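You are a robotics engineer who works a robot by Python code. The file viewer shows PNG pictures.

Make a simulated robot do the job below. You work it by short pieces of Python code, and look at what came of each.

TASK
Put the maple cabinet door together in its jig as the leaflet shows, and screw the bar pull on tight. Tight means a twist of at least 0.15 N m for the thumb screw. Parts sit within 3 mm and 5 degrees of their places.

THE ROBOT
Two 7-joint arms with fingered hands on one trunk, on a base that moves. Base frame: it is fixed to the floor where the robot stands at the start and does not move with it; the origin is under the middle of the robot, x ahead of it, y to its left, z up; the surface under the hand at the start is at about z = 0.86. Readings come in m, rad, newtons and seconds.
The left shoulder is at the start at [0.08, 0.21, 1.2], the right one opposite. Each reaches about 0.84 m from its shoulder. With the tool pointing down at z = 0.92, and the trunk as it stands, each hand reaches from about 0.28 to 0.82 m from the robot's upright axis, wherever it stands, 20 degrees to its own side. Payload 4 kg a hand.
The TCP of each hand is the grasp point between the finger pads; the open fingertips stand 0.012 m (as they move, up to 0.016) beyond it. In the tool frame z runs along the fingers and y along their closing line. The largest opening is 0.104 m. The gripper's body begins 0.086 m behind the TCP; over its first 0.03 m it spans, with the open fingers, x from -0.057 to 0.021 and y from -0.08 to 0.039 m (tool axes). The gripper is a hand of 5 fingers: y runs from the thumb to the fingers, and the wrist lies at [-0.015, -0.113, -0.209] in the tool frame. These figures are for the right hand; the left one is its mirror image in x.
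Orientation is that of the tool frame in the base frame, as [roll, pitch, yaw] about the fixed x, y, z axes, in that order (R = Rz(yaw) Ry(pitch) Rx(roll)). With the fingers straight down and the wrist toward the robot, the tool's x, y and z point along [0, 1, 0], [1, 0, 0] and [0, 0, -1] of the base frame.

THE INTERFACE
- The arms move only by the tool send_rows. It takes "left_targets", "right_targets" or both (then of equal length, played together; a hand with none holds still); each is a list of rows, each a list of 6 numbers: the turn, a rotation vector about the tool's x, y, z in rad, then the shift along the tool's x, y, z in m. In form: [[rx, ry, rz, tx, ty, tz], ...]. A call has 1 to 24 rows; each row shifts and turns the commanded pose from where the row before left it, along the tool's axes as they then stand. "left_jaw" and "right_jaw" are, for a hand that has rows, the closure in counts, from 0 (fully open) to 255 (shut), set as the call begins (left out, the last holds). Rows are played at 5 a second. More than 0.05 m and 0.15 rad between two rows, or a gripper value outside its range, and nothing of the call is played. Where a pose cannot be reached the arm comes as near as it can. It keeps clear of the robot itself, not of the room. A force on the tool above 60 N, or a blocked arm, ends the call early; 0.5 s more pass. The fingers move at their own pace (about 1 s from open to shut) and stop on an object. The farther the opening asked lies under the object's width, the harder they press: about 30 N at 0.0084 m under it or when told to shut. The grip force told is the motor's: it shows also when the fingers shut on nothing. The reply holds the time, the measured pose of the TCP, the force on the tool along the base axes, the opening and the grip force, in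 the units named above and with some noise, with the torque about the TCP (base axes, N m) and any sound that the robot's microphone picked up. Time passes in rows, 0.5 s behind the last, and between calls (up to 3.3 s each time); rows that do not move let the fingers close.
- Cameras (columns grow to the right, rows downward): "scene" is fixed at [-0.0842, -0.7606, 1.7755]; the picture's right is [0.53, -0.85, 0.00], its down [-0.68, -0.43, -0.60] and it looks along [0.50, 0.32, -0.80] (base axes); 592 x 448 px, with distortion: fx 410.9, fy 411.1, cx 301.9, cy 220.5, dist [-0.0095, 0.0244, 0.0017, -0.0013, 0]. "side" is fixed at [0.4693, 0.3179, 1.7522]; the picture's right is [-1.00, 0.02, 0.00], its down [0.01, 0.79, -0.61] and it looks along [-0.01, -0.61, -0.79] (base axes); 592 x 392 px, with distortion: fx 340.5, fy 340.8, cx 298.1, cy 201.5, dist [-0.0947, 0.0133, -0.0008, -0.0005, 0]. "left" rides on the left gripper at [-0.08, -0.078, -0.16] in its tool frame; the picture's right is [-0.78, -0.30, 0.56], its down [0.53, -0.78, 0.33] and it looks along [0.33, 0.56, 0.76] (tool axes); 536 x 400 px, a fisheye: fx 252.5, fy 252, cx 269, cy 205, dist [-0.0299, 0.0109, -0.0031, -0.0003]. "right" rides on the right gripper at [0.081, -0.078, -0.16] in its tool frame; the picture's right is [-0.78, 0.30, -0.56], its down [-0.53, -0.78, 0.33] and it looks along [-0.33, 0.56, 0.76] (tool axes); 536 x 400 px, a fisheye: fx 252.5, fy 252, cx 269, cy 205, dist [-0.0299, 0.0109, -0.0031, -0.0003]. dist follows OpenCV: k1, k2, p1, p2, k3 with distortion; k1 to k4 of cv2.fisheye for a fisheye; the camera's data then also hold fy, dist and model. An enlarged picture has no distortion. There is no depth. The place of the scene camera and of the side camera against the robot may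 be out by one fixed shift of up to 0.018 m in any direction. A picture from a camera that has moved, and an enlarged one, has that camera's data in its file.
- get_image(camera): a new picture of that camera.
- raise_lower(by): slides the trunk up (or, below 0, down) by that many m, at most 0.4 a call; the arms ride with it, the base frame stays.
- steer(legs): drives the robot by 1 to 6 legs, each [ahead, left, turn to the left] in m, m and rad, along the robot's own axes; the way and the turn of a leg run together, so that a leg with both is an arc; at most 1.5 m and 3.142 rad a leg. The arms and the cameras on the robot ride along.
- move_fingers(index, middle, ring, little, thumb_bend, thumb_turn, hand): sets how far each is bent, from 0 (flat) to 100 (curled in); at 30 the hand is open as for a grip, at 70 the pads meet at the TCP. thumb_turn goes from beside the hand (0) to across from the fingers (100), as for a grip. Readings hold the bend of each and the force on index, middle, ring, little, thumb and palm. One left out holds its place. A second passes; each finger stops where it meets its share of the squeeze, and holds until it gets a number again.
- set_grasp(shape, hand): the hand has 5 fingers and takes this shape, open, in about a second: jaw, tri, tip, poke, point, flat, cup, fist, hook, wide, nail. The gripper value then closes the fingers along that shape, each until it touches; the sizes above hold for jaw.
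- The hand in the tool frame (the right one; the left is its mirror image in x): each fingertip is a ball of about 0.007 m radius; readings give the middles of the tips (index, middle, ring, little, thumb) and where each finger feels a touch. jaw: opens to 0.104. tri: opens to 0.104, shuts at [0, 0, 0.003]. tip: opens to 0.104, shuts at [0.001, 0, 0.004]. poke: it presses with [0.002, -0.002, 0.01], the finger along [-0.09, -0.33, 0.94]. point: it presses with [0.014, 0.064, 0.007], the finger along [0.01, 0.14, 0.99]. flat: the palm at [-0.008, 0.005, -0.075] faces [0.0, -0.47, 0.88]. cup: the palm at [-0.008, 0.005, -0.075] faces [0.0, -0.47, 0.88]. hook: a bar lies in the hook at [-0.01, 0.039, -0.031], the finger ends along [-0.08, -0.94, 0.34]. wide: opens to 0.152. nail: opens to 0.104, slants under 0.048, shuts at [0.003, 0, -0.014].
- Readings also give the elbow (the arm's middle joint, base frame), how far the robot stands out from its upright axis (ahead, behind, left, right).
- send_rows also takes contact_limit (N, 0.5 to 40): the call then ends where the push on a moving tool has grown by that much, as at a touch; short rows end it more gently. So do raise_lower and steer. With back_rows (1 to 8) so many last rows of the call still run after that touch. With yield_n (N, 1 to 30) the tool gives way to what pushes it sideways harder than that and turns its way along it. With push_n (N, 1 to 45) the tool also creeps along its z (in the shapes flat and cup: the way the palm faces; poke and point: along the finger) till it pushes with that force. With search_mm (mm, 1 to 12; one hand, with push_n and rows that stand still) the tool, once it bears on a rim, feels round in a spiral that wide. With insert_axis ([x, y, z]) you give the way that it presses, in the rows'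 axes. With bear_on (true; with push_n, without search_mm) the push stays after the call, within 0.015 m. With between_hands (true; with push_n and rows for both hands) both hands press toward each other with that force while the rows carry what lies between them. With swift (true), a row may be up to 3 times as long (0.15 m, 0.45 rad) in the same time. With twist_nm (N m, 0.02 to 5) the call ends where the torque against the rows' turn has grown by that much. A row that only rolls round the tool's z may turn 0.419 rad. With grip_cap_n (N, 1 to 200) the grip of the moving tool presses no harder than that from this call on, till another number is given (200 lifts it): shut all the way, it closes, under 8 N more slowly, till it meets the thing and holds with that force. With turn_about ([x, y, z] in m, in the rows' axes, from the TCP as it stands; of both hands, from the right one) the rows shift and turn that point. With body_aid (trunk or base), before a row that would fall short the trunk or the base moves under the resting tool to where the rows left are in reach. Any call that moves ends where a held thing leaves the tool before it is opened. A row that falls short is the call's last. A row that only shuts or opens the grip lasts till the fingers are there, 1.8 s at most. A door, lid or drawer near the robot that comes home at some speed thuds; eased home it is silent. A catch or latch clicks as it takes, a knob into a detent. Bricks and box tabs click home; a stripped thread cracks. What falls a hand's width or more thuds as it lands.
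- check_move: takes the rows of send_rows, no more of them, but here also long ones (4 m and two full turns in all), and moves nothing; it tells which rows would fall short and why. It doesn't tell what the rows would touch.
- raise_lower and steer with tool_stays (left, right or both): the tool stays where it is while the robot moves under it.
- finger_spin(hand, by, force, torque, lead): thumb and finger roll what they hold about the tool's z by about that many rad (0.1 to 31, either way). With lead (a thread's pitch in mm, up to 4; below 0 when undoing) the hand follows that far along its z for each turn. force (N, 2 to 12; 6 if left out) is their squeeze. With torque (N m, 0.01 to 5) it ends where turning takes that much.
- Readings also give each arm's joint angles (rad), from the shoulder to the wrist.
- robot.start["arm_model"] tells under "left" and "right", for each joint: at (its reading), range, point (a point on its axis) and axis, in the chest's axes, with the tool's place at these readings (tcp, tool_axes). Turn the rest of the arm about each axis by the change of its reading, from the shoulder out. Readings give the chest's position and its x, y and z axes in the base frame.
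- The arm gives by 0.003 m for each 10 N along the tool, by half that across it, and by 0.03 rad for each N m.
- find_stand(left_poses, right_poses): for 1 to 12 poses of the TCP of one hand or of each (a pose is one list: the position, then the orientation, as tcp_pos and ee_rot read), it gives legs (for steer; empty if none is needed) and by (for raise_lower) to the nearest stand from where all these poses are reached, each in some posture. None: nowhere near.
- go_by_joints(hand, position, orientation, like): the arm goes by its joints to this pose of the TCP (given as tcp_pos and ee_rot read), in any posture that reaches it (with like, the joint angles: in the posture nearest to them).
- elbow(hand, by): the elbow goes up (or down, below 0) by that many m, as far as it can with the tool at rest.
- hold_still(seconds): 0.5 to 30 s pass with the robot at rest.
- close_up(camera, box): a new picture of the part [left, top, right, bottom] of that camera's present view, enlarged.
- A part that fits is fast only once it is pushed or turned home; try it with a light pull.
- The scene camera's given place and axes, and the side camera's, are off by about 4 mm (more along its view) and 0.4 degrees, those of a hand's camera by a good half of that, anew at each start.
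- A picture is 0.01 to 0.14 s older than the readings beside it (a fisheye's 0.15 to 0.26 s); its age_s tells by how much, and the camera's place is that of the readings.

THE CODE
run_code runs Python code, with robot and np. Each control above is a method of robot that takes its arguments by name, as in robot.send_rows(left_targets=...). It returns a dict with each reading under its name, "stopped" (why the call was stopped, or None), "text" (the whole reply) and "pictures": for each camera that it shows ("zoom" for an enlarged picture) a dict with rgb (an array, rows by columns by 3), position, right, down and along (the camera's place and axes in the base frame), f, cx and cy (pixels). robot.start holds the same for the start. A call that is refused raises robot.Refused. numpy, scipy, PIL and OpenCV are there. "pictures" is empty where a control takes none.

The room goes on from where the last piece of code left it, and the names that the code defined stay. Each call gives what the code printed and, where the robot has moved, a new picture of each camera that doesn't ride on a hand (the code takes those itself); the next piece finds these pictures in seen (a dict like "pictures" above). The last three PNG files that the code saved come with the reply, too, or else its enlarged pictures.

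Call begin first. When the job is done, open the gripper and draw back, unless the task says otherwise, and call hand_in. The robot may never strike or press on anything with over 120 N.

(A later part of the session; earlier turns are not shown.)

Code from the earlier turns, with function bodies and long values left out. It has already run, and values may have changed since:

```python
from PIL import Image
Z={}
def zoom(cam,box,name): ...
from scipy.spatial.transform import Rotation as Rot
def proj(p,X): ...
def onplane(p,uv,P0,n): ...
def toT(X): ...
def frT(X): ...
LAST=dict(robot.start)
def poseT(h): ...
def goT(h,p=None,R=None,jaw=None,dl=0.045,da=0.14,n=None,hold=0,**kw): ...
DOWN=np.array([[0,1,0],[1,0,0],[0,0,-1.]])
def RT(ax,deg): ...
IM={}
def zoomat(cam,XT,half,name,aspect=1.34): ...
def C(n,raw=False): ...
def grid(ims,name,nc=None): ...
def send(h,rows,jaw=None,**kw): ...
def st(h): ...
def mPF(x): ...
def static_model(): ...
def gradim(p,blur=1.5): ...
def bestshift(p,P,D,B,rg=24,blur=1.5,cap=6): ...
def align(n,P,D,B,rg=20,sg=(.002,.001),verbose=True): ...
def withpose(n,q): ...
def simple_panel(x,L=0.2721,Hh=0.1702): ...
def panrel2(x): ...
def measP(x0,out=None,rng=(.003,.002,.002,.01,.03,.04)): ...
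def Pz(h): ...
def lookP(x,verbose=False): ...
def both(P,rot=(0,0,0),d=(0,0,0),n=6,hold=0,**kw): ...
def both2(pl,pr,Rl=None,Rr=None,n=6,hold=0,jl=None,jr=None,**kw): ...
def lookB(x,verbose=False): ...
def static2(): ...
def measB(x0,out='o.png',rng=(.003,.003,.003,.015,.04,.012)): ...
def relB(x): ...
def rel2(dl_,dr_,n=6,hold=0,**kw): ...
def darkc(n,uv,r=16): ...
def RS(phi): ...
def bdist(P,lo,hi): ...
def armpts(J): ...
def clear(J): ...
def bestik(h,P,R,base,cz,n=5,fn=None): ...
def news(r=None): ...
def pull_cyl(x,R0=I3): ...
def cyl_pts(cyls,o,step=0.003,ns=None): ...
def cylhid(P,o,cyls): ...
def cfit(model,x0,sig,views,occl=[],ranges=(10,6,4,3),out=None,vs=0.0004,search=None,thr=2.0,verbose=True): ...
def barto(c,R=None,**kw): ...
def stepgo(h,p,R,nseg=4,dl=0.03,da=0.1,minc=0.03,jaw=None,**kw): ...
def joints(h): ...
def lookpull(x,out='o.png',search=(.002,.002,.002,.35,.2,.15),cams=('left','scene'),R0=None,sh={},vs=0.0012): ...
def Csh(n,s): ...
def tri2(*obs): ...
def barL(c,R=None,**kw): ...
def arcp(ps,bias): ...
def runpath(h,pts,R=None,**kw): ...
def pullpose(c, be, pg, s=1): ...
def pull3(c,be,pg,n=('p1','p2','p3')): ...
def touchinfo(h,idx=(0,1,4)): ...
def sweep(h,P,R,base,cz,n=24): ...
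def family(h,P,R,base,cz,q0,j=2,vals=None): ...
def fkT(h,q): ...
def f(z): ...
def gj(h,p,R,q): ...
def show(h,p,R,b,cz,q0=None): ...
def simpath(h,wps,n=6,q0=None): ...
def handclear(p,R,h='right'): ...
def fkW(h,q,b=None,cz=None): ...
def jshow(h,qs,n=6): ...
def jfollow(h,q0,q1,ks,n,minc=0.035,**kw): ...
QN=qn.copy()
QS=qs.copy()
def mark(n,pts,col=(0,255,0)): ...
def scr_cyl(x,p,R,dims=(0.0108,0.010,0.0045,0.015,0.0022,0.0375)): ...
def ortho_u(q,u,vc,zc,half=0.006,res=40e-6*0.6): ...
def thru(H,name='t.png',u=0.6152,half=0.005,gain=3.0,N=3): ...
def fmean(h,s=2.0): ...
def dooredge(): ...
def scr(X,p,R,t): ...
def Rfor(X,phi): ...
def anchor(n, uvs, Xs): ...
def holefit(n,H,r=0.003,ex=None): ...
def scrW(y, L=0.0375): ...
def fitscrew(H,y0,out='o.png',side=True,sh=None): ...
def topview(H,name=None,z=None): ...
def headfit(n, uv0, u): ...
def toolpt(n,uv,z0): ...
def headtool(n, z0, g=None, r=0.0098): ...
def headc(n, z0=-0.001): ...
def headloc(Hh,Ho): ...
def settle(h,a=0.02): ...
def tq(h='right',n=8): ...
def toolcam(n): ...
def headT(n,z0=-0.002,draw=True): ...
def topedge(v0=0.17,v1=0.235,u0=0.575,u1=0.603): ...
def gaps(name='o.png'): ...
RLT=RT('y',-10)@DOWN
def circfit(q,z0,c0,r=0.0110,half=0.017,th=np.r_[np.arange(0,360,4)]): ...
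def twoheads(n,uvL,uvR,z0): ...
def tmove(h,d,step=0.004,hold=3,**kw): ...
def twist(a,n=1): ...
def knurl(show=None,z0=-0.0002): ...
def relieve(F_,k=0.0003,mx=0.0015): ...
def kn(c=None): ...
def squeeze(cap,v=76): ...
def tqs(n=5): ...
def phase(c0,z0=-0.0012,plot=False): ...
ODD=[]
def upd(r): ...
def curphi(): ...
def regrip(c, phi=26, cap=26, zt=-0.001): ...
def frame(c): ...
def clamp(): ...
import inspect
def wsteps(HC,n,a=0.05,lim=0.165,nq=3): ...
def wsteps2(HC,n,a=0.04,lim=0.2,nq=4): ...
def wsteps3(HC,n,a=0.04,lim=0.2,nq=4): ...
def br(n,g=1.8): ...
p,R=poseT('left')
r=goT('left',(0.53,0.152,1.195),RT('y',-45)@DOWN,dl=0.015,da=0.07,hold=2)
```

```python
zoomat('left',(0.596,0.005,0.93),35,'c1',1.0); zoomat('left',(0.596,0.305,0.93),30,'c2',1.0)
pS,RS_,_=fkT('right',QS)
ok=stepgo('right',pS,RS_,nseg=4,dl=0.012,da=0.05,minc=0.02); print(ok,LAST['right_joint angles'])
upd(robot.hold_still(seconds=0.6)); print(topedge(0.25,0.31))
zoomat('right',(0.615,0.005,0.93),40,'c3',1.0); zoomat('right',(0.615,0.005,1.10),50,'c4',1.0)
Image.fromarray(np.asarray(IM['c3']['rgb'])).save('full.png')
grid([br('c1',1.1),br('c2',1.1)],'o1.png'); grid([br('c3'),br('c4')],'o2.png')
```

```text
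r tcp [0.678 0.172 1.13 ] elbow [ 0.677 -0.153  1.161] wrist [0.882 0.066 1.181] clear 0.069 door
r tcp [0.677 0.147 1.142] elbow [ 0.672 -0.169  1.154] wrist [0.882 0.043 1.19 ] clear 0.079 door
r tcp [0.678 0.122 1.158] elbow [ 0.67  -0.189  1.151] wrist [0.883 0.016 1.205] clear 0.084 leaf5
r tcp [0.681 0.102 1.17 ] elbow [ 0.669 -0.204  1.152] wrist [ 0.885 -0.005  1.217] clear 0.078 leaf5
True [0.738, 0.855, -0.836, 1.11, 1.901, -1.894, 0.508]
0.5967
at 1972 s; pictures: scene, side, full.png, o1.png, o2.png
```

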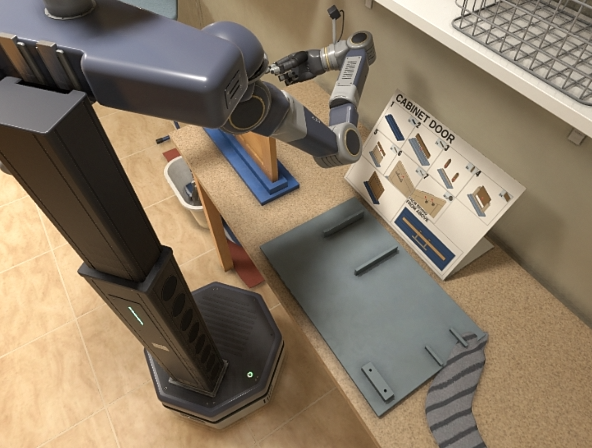

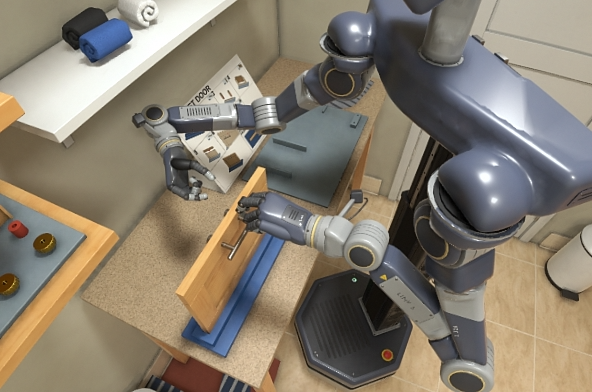

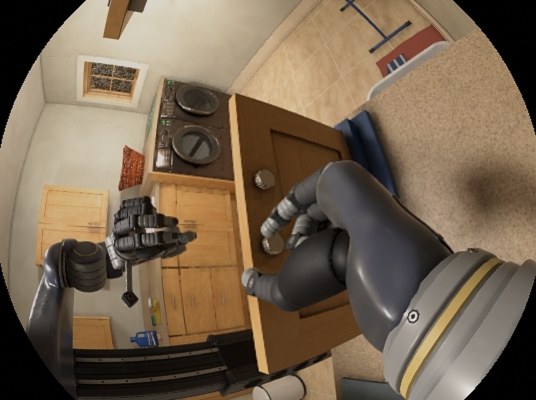

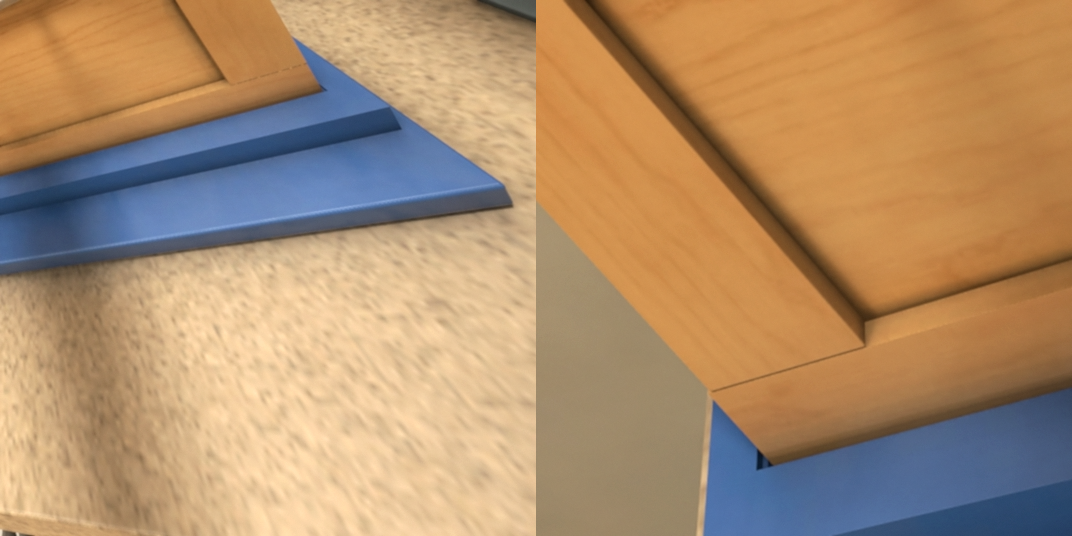

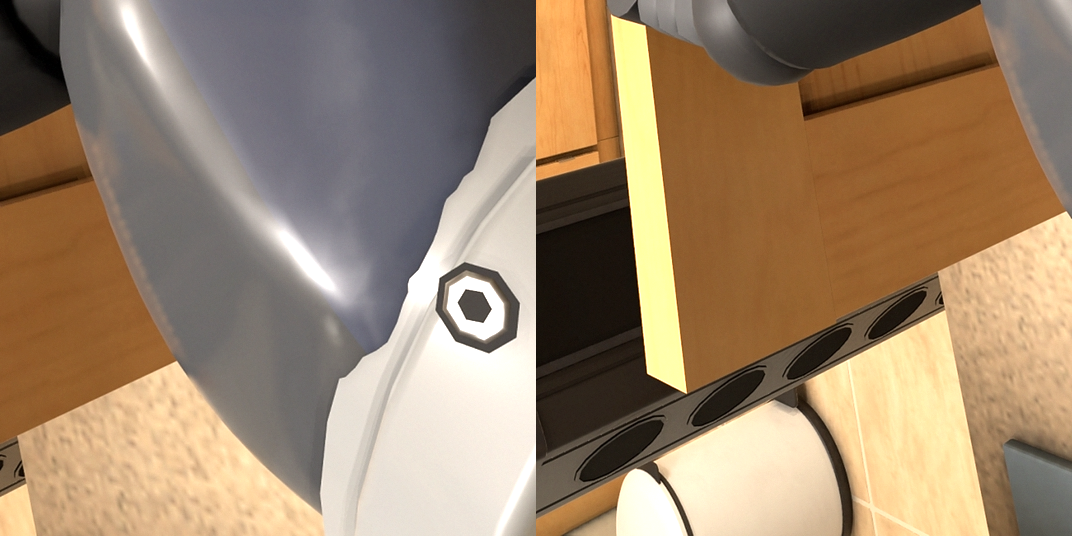

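```python
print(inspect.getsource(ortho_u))
zoomat('left',(0.596,0.336,0.905),10,'c2',1.0)
q=C('c2'); print(q['f'],toT(q['position']))
zoomat('scene',(0.605,-0.023,0.905),16,'c3',1.0); zoomat('side',(0.605,0.336,0.905),16,'c4',1.0)
grid([br('c2',1.3),br('c3',1.3),br('c4',1.3)],'o.png')
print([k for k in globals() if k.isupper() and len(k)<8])
```

```text
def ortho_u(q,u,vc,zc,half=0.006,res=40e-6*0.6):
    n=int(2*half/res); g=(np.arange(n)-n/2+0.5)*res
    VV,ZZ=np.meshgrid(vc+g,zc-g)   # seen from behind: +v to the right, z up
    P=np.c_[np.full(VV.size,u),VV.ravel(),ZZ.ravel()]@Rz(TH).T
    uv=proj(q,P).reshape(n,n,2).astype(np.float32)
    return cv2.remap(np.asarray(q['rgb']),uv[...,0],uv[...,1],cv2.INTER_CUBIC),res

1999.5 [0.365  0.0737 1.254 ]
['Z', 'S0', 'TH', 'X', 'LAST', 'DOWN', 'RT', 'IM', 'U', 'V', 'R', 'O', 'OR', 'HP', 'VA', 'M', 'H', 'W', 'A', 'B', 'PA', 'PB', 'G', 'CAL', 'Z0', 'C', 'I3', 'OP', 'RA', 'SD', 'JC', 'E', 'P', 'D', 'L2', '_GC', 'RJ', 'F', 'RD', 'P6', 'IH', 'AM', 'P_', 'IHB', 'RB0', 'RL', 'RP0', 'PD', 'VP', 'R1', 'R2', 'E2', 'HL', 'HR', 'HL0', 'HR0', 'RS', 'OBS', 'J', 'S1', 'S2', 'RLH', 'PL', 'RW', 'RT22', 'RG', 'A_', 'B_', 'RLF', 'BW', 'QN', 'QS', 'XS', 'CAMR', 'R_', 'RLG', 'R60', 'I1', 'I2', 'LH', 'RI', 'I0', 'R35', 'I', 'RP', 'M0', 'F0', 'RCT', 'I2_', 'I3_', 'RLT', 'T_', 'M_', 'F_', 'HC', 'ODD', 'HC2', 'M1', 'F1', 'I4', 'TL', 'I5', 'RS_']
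at 1972 s; pictures: c3.png, c4.png, o.png
```

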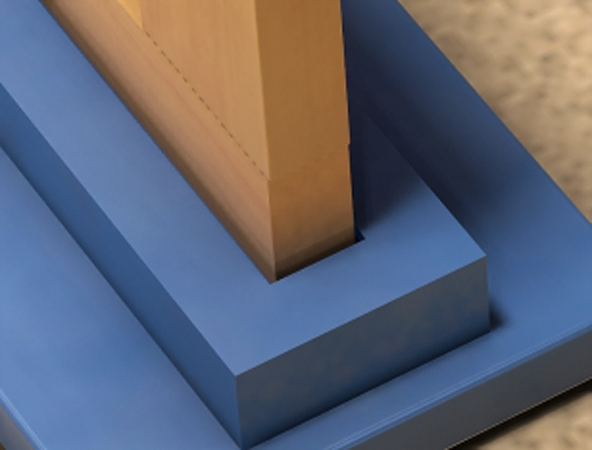

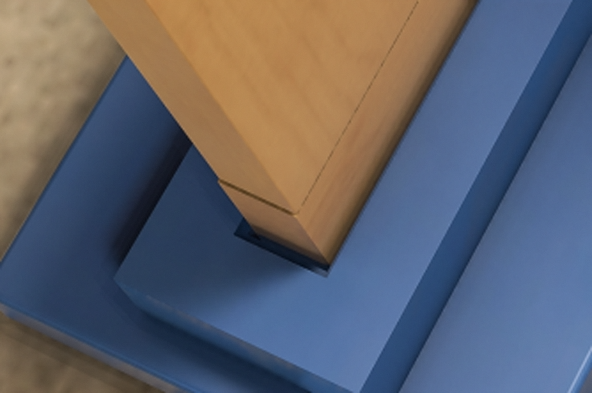

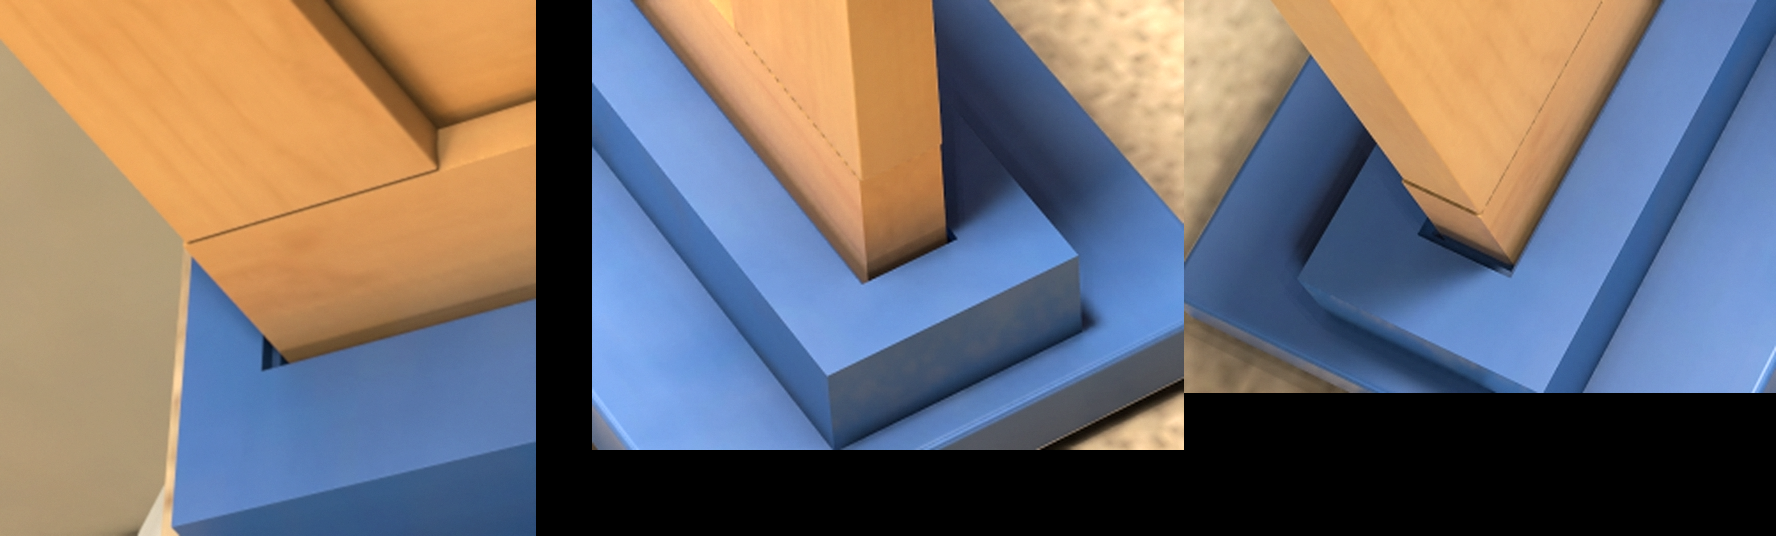

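```python
p=robot.get_image(camera='left')['pictures']['left']
uv=proj(p,frT((0.596,-0.023,0.905)))[0]; print(uv)
x,y=int(round(uv[0])),int(round(uv[1])); q=zoom('left',[x-10,y-10,x+10,y+10],'c1'); print(q['f'])
```

```text
[491.7416 306.2998]
1694.2
at 1972 s; pictures: c1.png
```

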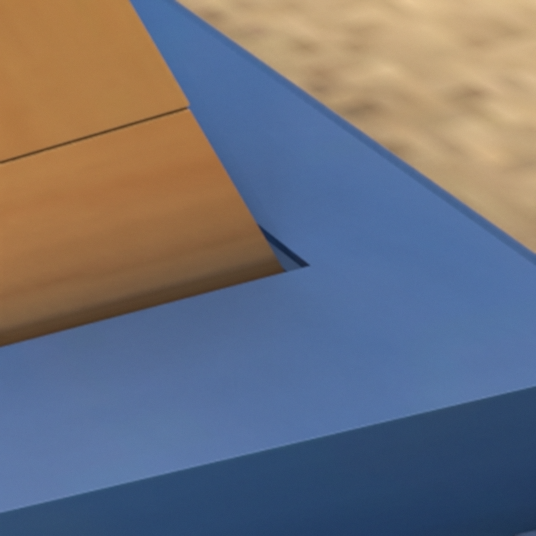

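```python
q['cam']='left'; qa=C('c1'); qb=C('c2'); nu=frT((1,0,0))
def onu(q,uv,u): return toT(onplane(q,uv,frT((u,0,0)),nu))
for sb in (0.001,0.002):
    a1=onu(qa,(189,107),0.596); a2=onu(qa,(311,266),0.596-sb); a3=onu(qa,(286,271),0.596)
    b1=onu(qb,(188,243),0.596); b2=onu(qb,(262,371),0.596-sb); b3=onu(qb,(288,362),0.596)
    print(sb,'right: joint',a1,'foot',a3,'slot',a2,'gap %.4f'%(a3[1]-a2[1])); print('   left: joint',b1,'foot',b3,'slot',b2,'gap %.4f'%(b2[1]-b3[1]))
```

```text
0.001 right: joint [ 0.596  -0.0225  0.9363] foot [ 0.596  -0.0226  0.9043] slot [ 0.595  -0.0248  0.9056] gap 0.0022
   left: joint [0.596  0.3371 0.9337] foot [0.596  0.3386 0.9019] slot [0.595  0.3434 0.9029] gap 0.0048
0.002 right: joint [ 0.596  -0.0225  0.9363] foot [ 0.596  -0.0226  0.9043] slot [ 0.594  -0.0244  0.9071] gap 0.0018
   left: joint [0.596  0.3371 0.9337] foot [0.596  0.3386 0.9019] slot [0.594  0.3422 0.9044] gap 0.0037
at 1972 s; pictures: none, as the robot has not moved
```

```python
ok=jfollow('right',QN,QS,range(11,5,-1),12); print(ok); print(topedge(0.25,0.31))
```

```text
11 [ 0.85  0.84 -0.88  1.2   1.9  -1.86  0.35] p [0.686 0.078 1.165] err 0.003 elb [ 0.66 -0.23  1.15] wr [ 0.88 -0.04  1.22] 0.075 leaf5 | 0.037 door [0.0, 0.0, 0.0, 0.0, 0.0, 0.0]
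10 [ 0.93  0.82 -0.88  1.27  1.86 -1.83  0.19] p [0.695 0.062 1.161] err 0.002 elb [ 0.65 -0.24  1.14] wr [ 0.88 -0.07  1.23] 0.078 leaf5 | 0.045 door [0.0, 0.0, 0.0, 0.0, 0.1, 0.1]
9 [ 1.03  0.78 -0.85  1.35  1.79 -1.82  0.06] p [0.709 0.041 1.151] err 0.002 elb [ 0.64 -0.26  1.14] wr [ 0.87 -0.1   1.24] 0.083 leaf5 | 0.055 shelf [0.1, 0.0, 0.1, 0.0, 0.0, 0.0]
8 [ 1.15  0.75 -0.84  1.44  1.73 -1.79 -0.08] p [0.727 0.016 1.146] err 0.002 elb [ 0.62 -0.28  1.13] wr [ 0.86 -0.15  1.25] 0.084 shelf | 0.053 shelf [0.1, 0.0, 0.1, 0.0, 0.1, 0.1]
7 [ 1.27  0.7  -0.81  1.52  1.64 -1.77 -0.19] p [ 0.746 -0.014  1.137] err 0.001 elb [ 0.6  -0.29  1.12] wr [ 0.85 -0.19  1.26] 0.077 shelf | 0.058 shelf [0.0, 0.1, 0.0, 0.0, 0.0, 0.1]
6 [ 1.39  0.65 -0.78  1.58  1.55 -1.75 -0.31] p [ 0.767 -0.048  1.124] err 0.003 elb [ 0.58 -0.3   1.11] wr [ 0.83 -0.23  1.26] 0.076 shelf | 0.073 shelf [0.0, 0.0, 0.0, 0.1, 0.0, 0.1]
True
0.5967
at 1979 s; pictures: scene, side, e_d.png
```

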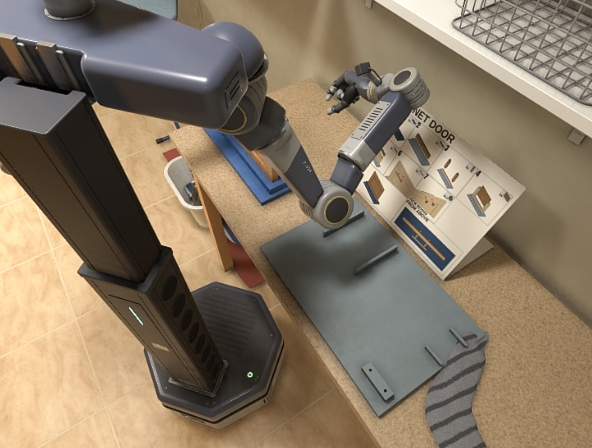

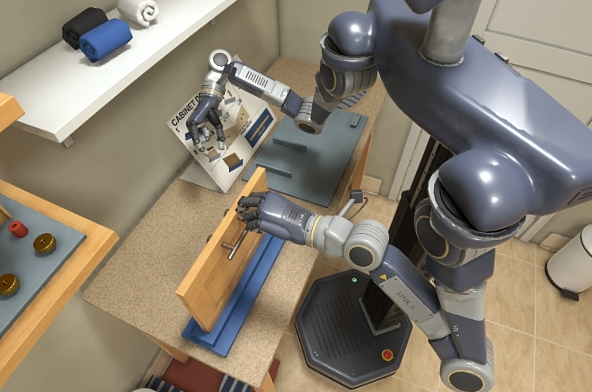

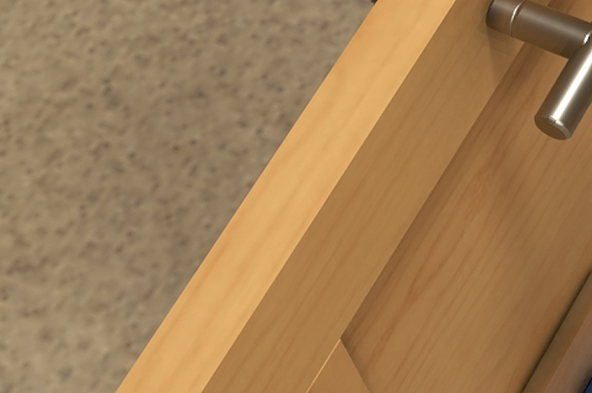

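```python
ok=jfollow('right',QN,QS,range(5,-1,-1),12); print(ok); print(topedge(0.25,0.31)); st('right')
```

```text
5 [ 1.54  0.6  -0.77  1.68  1.46 -1.75 -0.4 ] p [ 0.777 -0.093  1.116] err 0.004 elb [ 0.55 -0.31  1.1 ] wr [ 0.8  -0.28  1.27] 0.070 shelf | 0.067 leaf4 [0.0, 0.1, 0.0, 0.0, 0.1, 0.0]
4 [ 1.68  0.53 -0.74  1.75  1.34 -1.74 -0.51] p [ 0.789 -0.14   1.104] err 0.003 elb [ 0.52 -0.3   1.09] wr [ 0.77 -0.32  1.27] 0.071 shelf | 0.060 leaf4 [0.0, 0.0, 0.1, 0.0, 0.0, 0.0]
3 [ 1.69  0.41 -0.53  1.83  1.16 -1.85 -0.62] p [ 0.783 -0.193  1.09 ] err 0.001 elb [ 0.5  -0.27  1.08] wr [ 0.72 -0.35  1.26] 0.085 shelf | 0.066 leaf4 [0.0, 0.0, 0.1, 0.0, 0.0, 0.0]
2 [ 1.7   0.3  -0.33  1.92  0.99 -1.9  -0.78] p [ 0.765 -0.248  1.072] err 0.002 elb [ 0.49 -0.24  1.06] wr [ 0.68 -0.37  1.26] 0.115 shelf | 0.079 leaf3 [0.1, 0.0, 0.0, 0.1, 0.0, 0.0]
1 [ 1.64  0.22 -0.06  1.99  0.83 -1.96 -0.92] p [ 0.732 -0.303  1.058] err 0.001 elb [ 0.48 -0.22  1.06] wr [ 0.63 -0.39  1.26] 0.115 table | 0.104 leaf3 [0.0, 0.0, 0.0, 0.0, 0.1, 0.0]
0 [ 1.66  0.15  0.09  2.07  0.68 -1.98 -1.04] p [ 0.685 -0.348  1.044] err 0.001 elb [ 0.47 -0.2   1.06] wr [ 0.58 -0.4   1.26] 0.114 table | 0.131 table [0.0, 0.0, 0.0, 0.0, 0.0, 0.0]
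True
0.5967
R [ 0.6848 -0.3478  1.0438] y [ 0.938  0.347 -0.007] z [-0.005 -0.004 -1.   ] F [ 0.5  0.4 -0.1] M [-0.01 -0.02 -0.01] op 0.0299 g 0.0 [0.0, 0.0, 0.0, 0.0, 0.0, 0.0]
at 1987 s; pictures: scene, side, e_d.png
```

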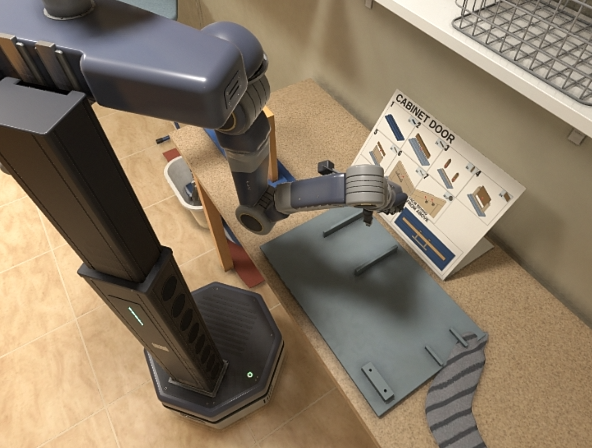

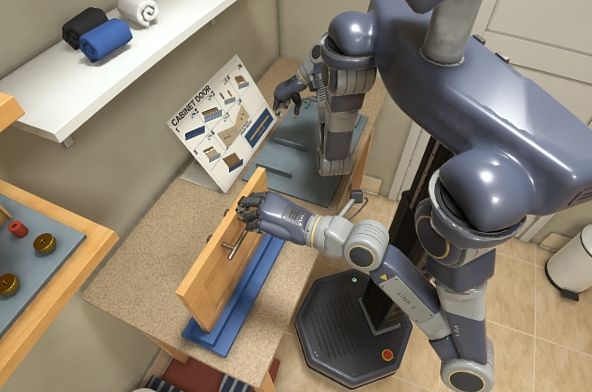

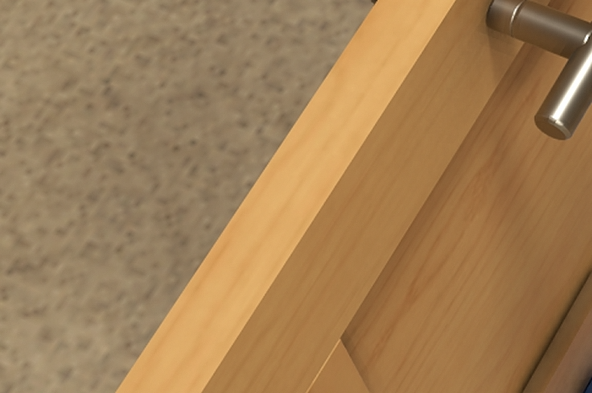

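```python
r=goT('left',(0.495,0.152,1.26),None,dl=0.015,hold=1); print(r['stopped'])
r=send('left',[[0.]*6]*6,jaw=0,grip_cap_n=200); st('left')
r=goT('right',(0.66,-0.348,1.08),None,dl=0.015,hold=1); r=send('right',[[0.]*6]*6,jaw=0,grip_cap_n=200); st('right')
print(topedge(0.25,0.31))
s0=robot.start['pictures']; a=robot.get_image(camera='scene')['pictures']['scene']; b=robot.get_image(camera='side')['pictures']['side']
f=lambda p:Image.fromarray(np.asarray(p['rgb']))
grid([f(s0['scene']),f(a)],'o1.png'); grid([f(s0['side']),f(b)],'o2.png')
```

```text
>> left hand out of reach, approached as far as the arm can: row 1 (row 1: the arm would meet the robot's body; short by 0.005 m and 0.0 rad)
None
L [0.5261 0.1513 1.2025] y [ 0.708 -0.001  0.706] z [ 0.706  0.002 -0.708] F [-1.3  1.1  0. ] M [-0.01 -0.02  0.01] op 0.097 g 0.0 [0.1, 0.0, 0.0, 0.1, 0.0, 0.0] 
  >> right hand out of reach, approached as far as the arm can: row 2 (row 2: joint 1, 6 at its end (1 is at the shoulder); short by 0.018 m and 0.0 rad)
R [ 0.6796 -0.3474  1.054 ] y [ 0.938  0.347 -0.007] z [-0.005 -0.004 -1.   ] F [-0.5  0.8  0.3] M [-0.03 -0.03  0.02] op 0.0965 g 0.1 [0.1, 0.0, 0.0, 0.0, 0.1, 0.0] 
0.5967
at 2002 s; pictures: scene, side, e_d.png, o1.png, o2.png
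```

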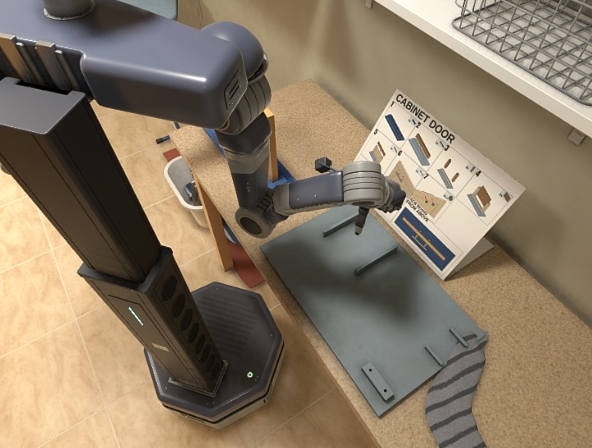

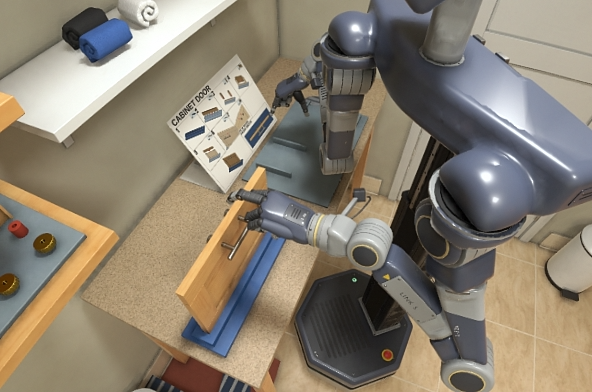

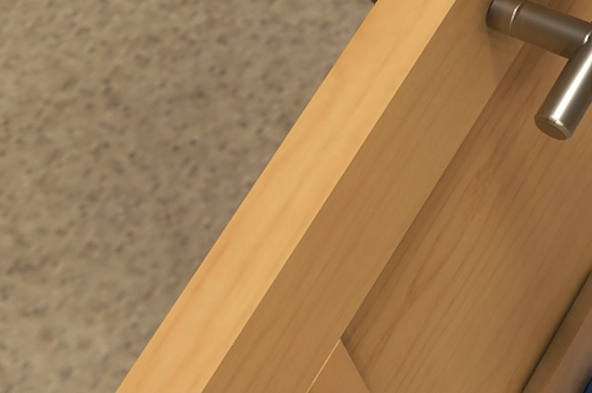

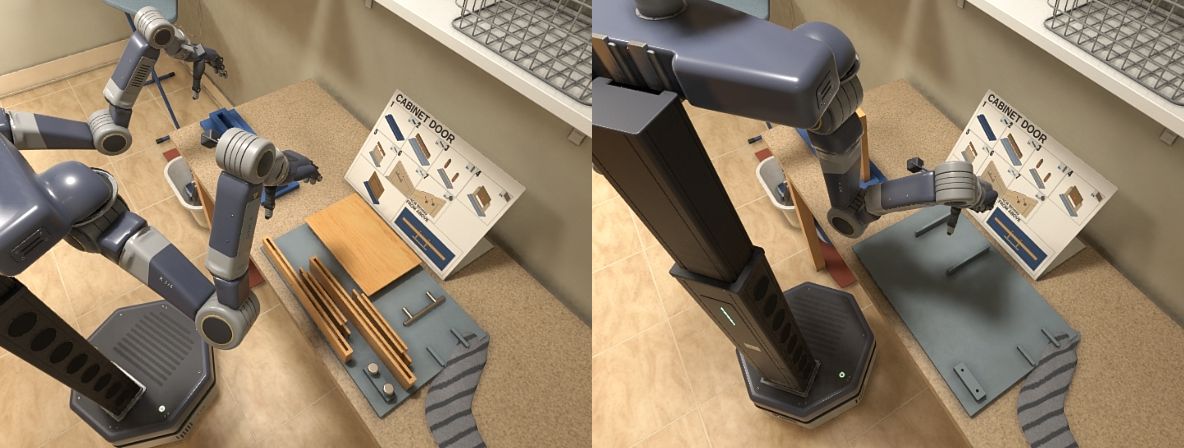

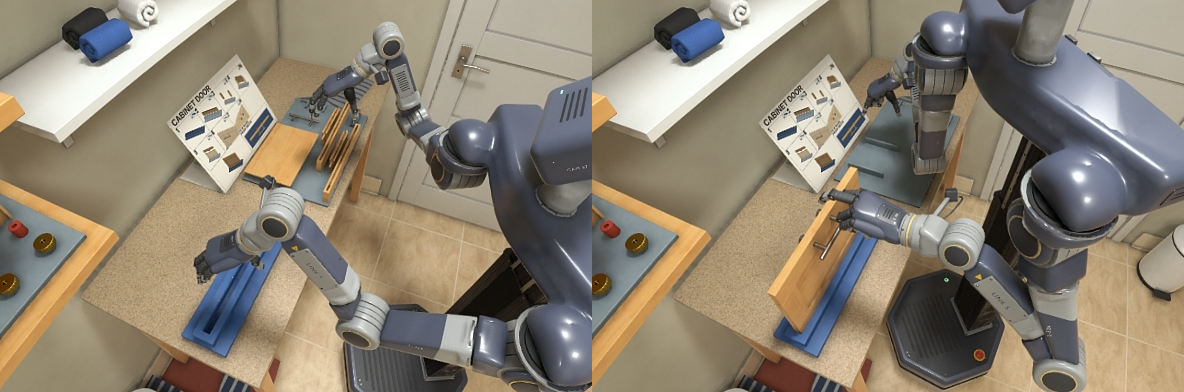

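```python
r=robot.steer(legs=[[-0.153,0.129,0.0]]); upd(r); print(r['stopped'],LAST['robot x, y, heading'] if 'robot x, y, heading' in LAST else '')
upd(robot.hold_still(seconds=3)); st('left'); st('right'); print(ODD[-2:]); print(topedge(0.25,0.31))
zoomat('side',(0.60,0.155,1.03),100,'f1',1.2); zoomat('side',(0.60,0.158,1.117),36,'f2',1.3)
p=robot.get_image(camera='left')['pictures']['left']; Image.fromarray(np.asarray(p['rgb'])).save('f3.png')
```

```text
None [0.0264, -0.0933, 0.279]
L [0.3277 0.1513 1.2029] y [ 0.708 -0.001  0.706] z [ 0.706  0.003 -0.708] F [ 0.  -0.3  0.7] M [-0.03 -0.03  0.01] op 0.097 g 0.1 [0.0, 0.1, 0.0, 0.0, 0.0, 0.1] 
R [ 0.481  -0.3481  1.0543] y [ 0.938  0.346 -0.004] z [-0.002 -0.006 -1.   ] F [-0.5  0.2  0.7] M [-0.01 -0.    0.03] op 0.0965 g 0.1 [0.1, 0.1, 0.0, 0.0, 0.1, 0.1] 
[(1988.4, "left hand out of reach, approached as far as the arm can: row 1 (row 1: the arm would meet the robot's body; short by 0.005 m and 0.0 rad)"), (1995.8, 'right hand out of reach, approached as far as the arm can: row 2 (row 2: joint 1, 6 at its end (1 is at the shoulder); short by 0.018 m and 0.0 rad)')]
0.5967
at 2010 s; pictures: scene, side, f1.png, f2.png, f3.png
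```

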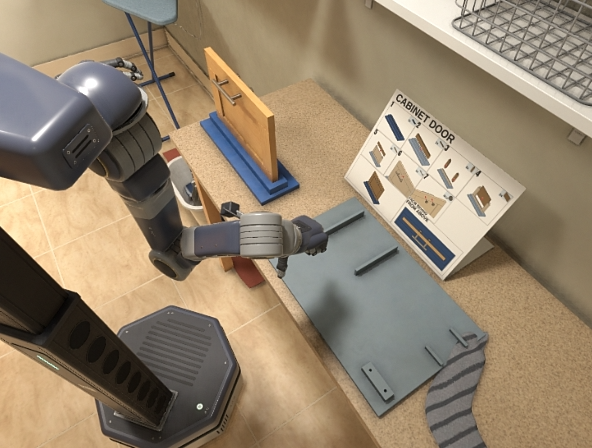

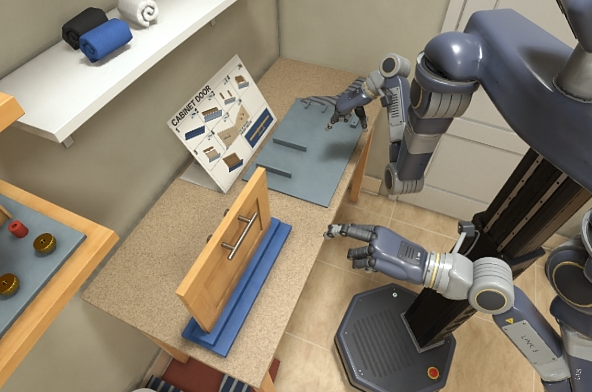

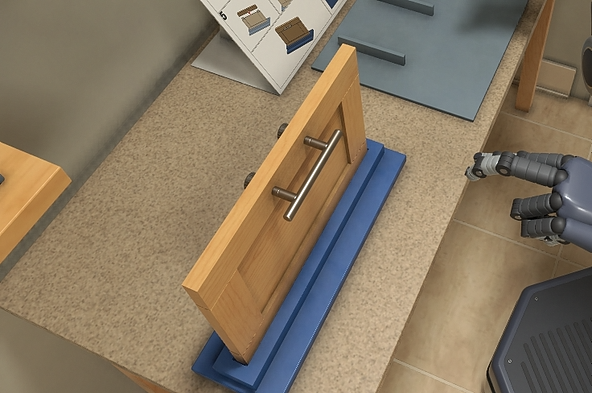

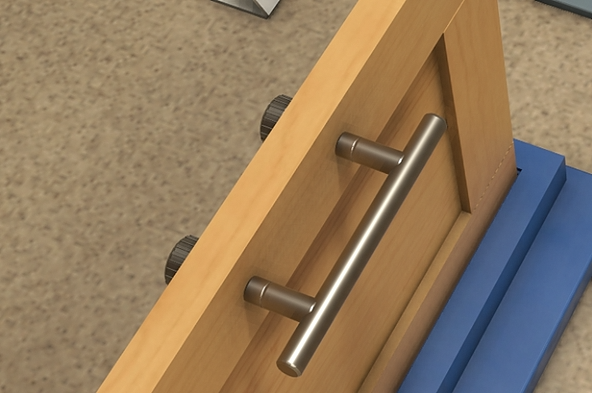

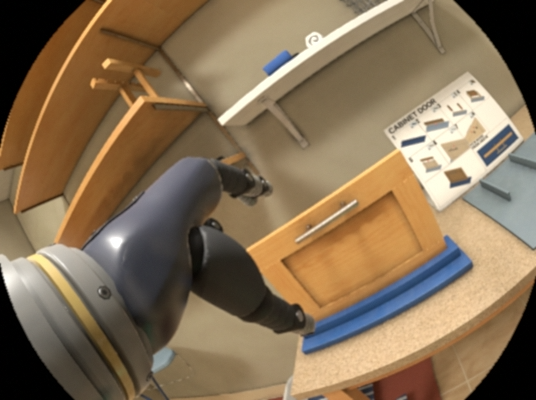

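```python
q=zoom('scene',[340,85,530,285],'l1'); q=zoom('scene',[180,40,330,210],'l2')
```

```text
at 2012 s; pictures: l1.png, l2.png
```

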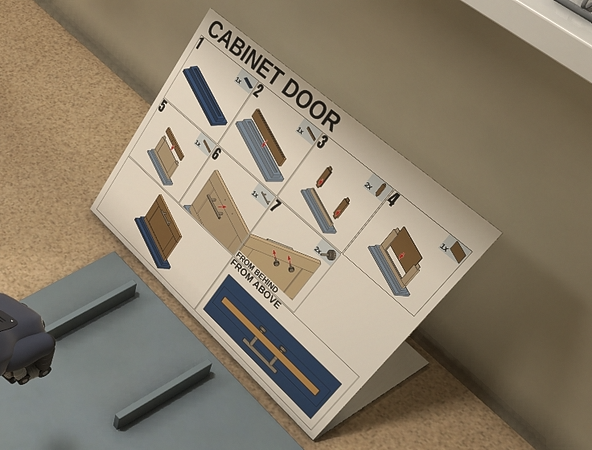

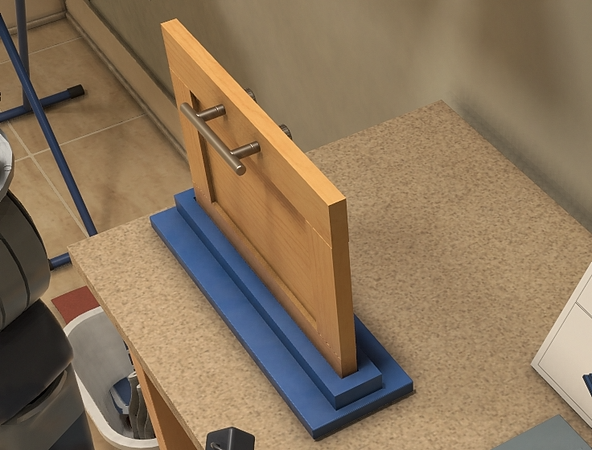

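Request:
hand_in()

```text
Handed in.
```

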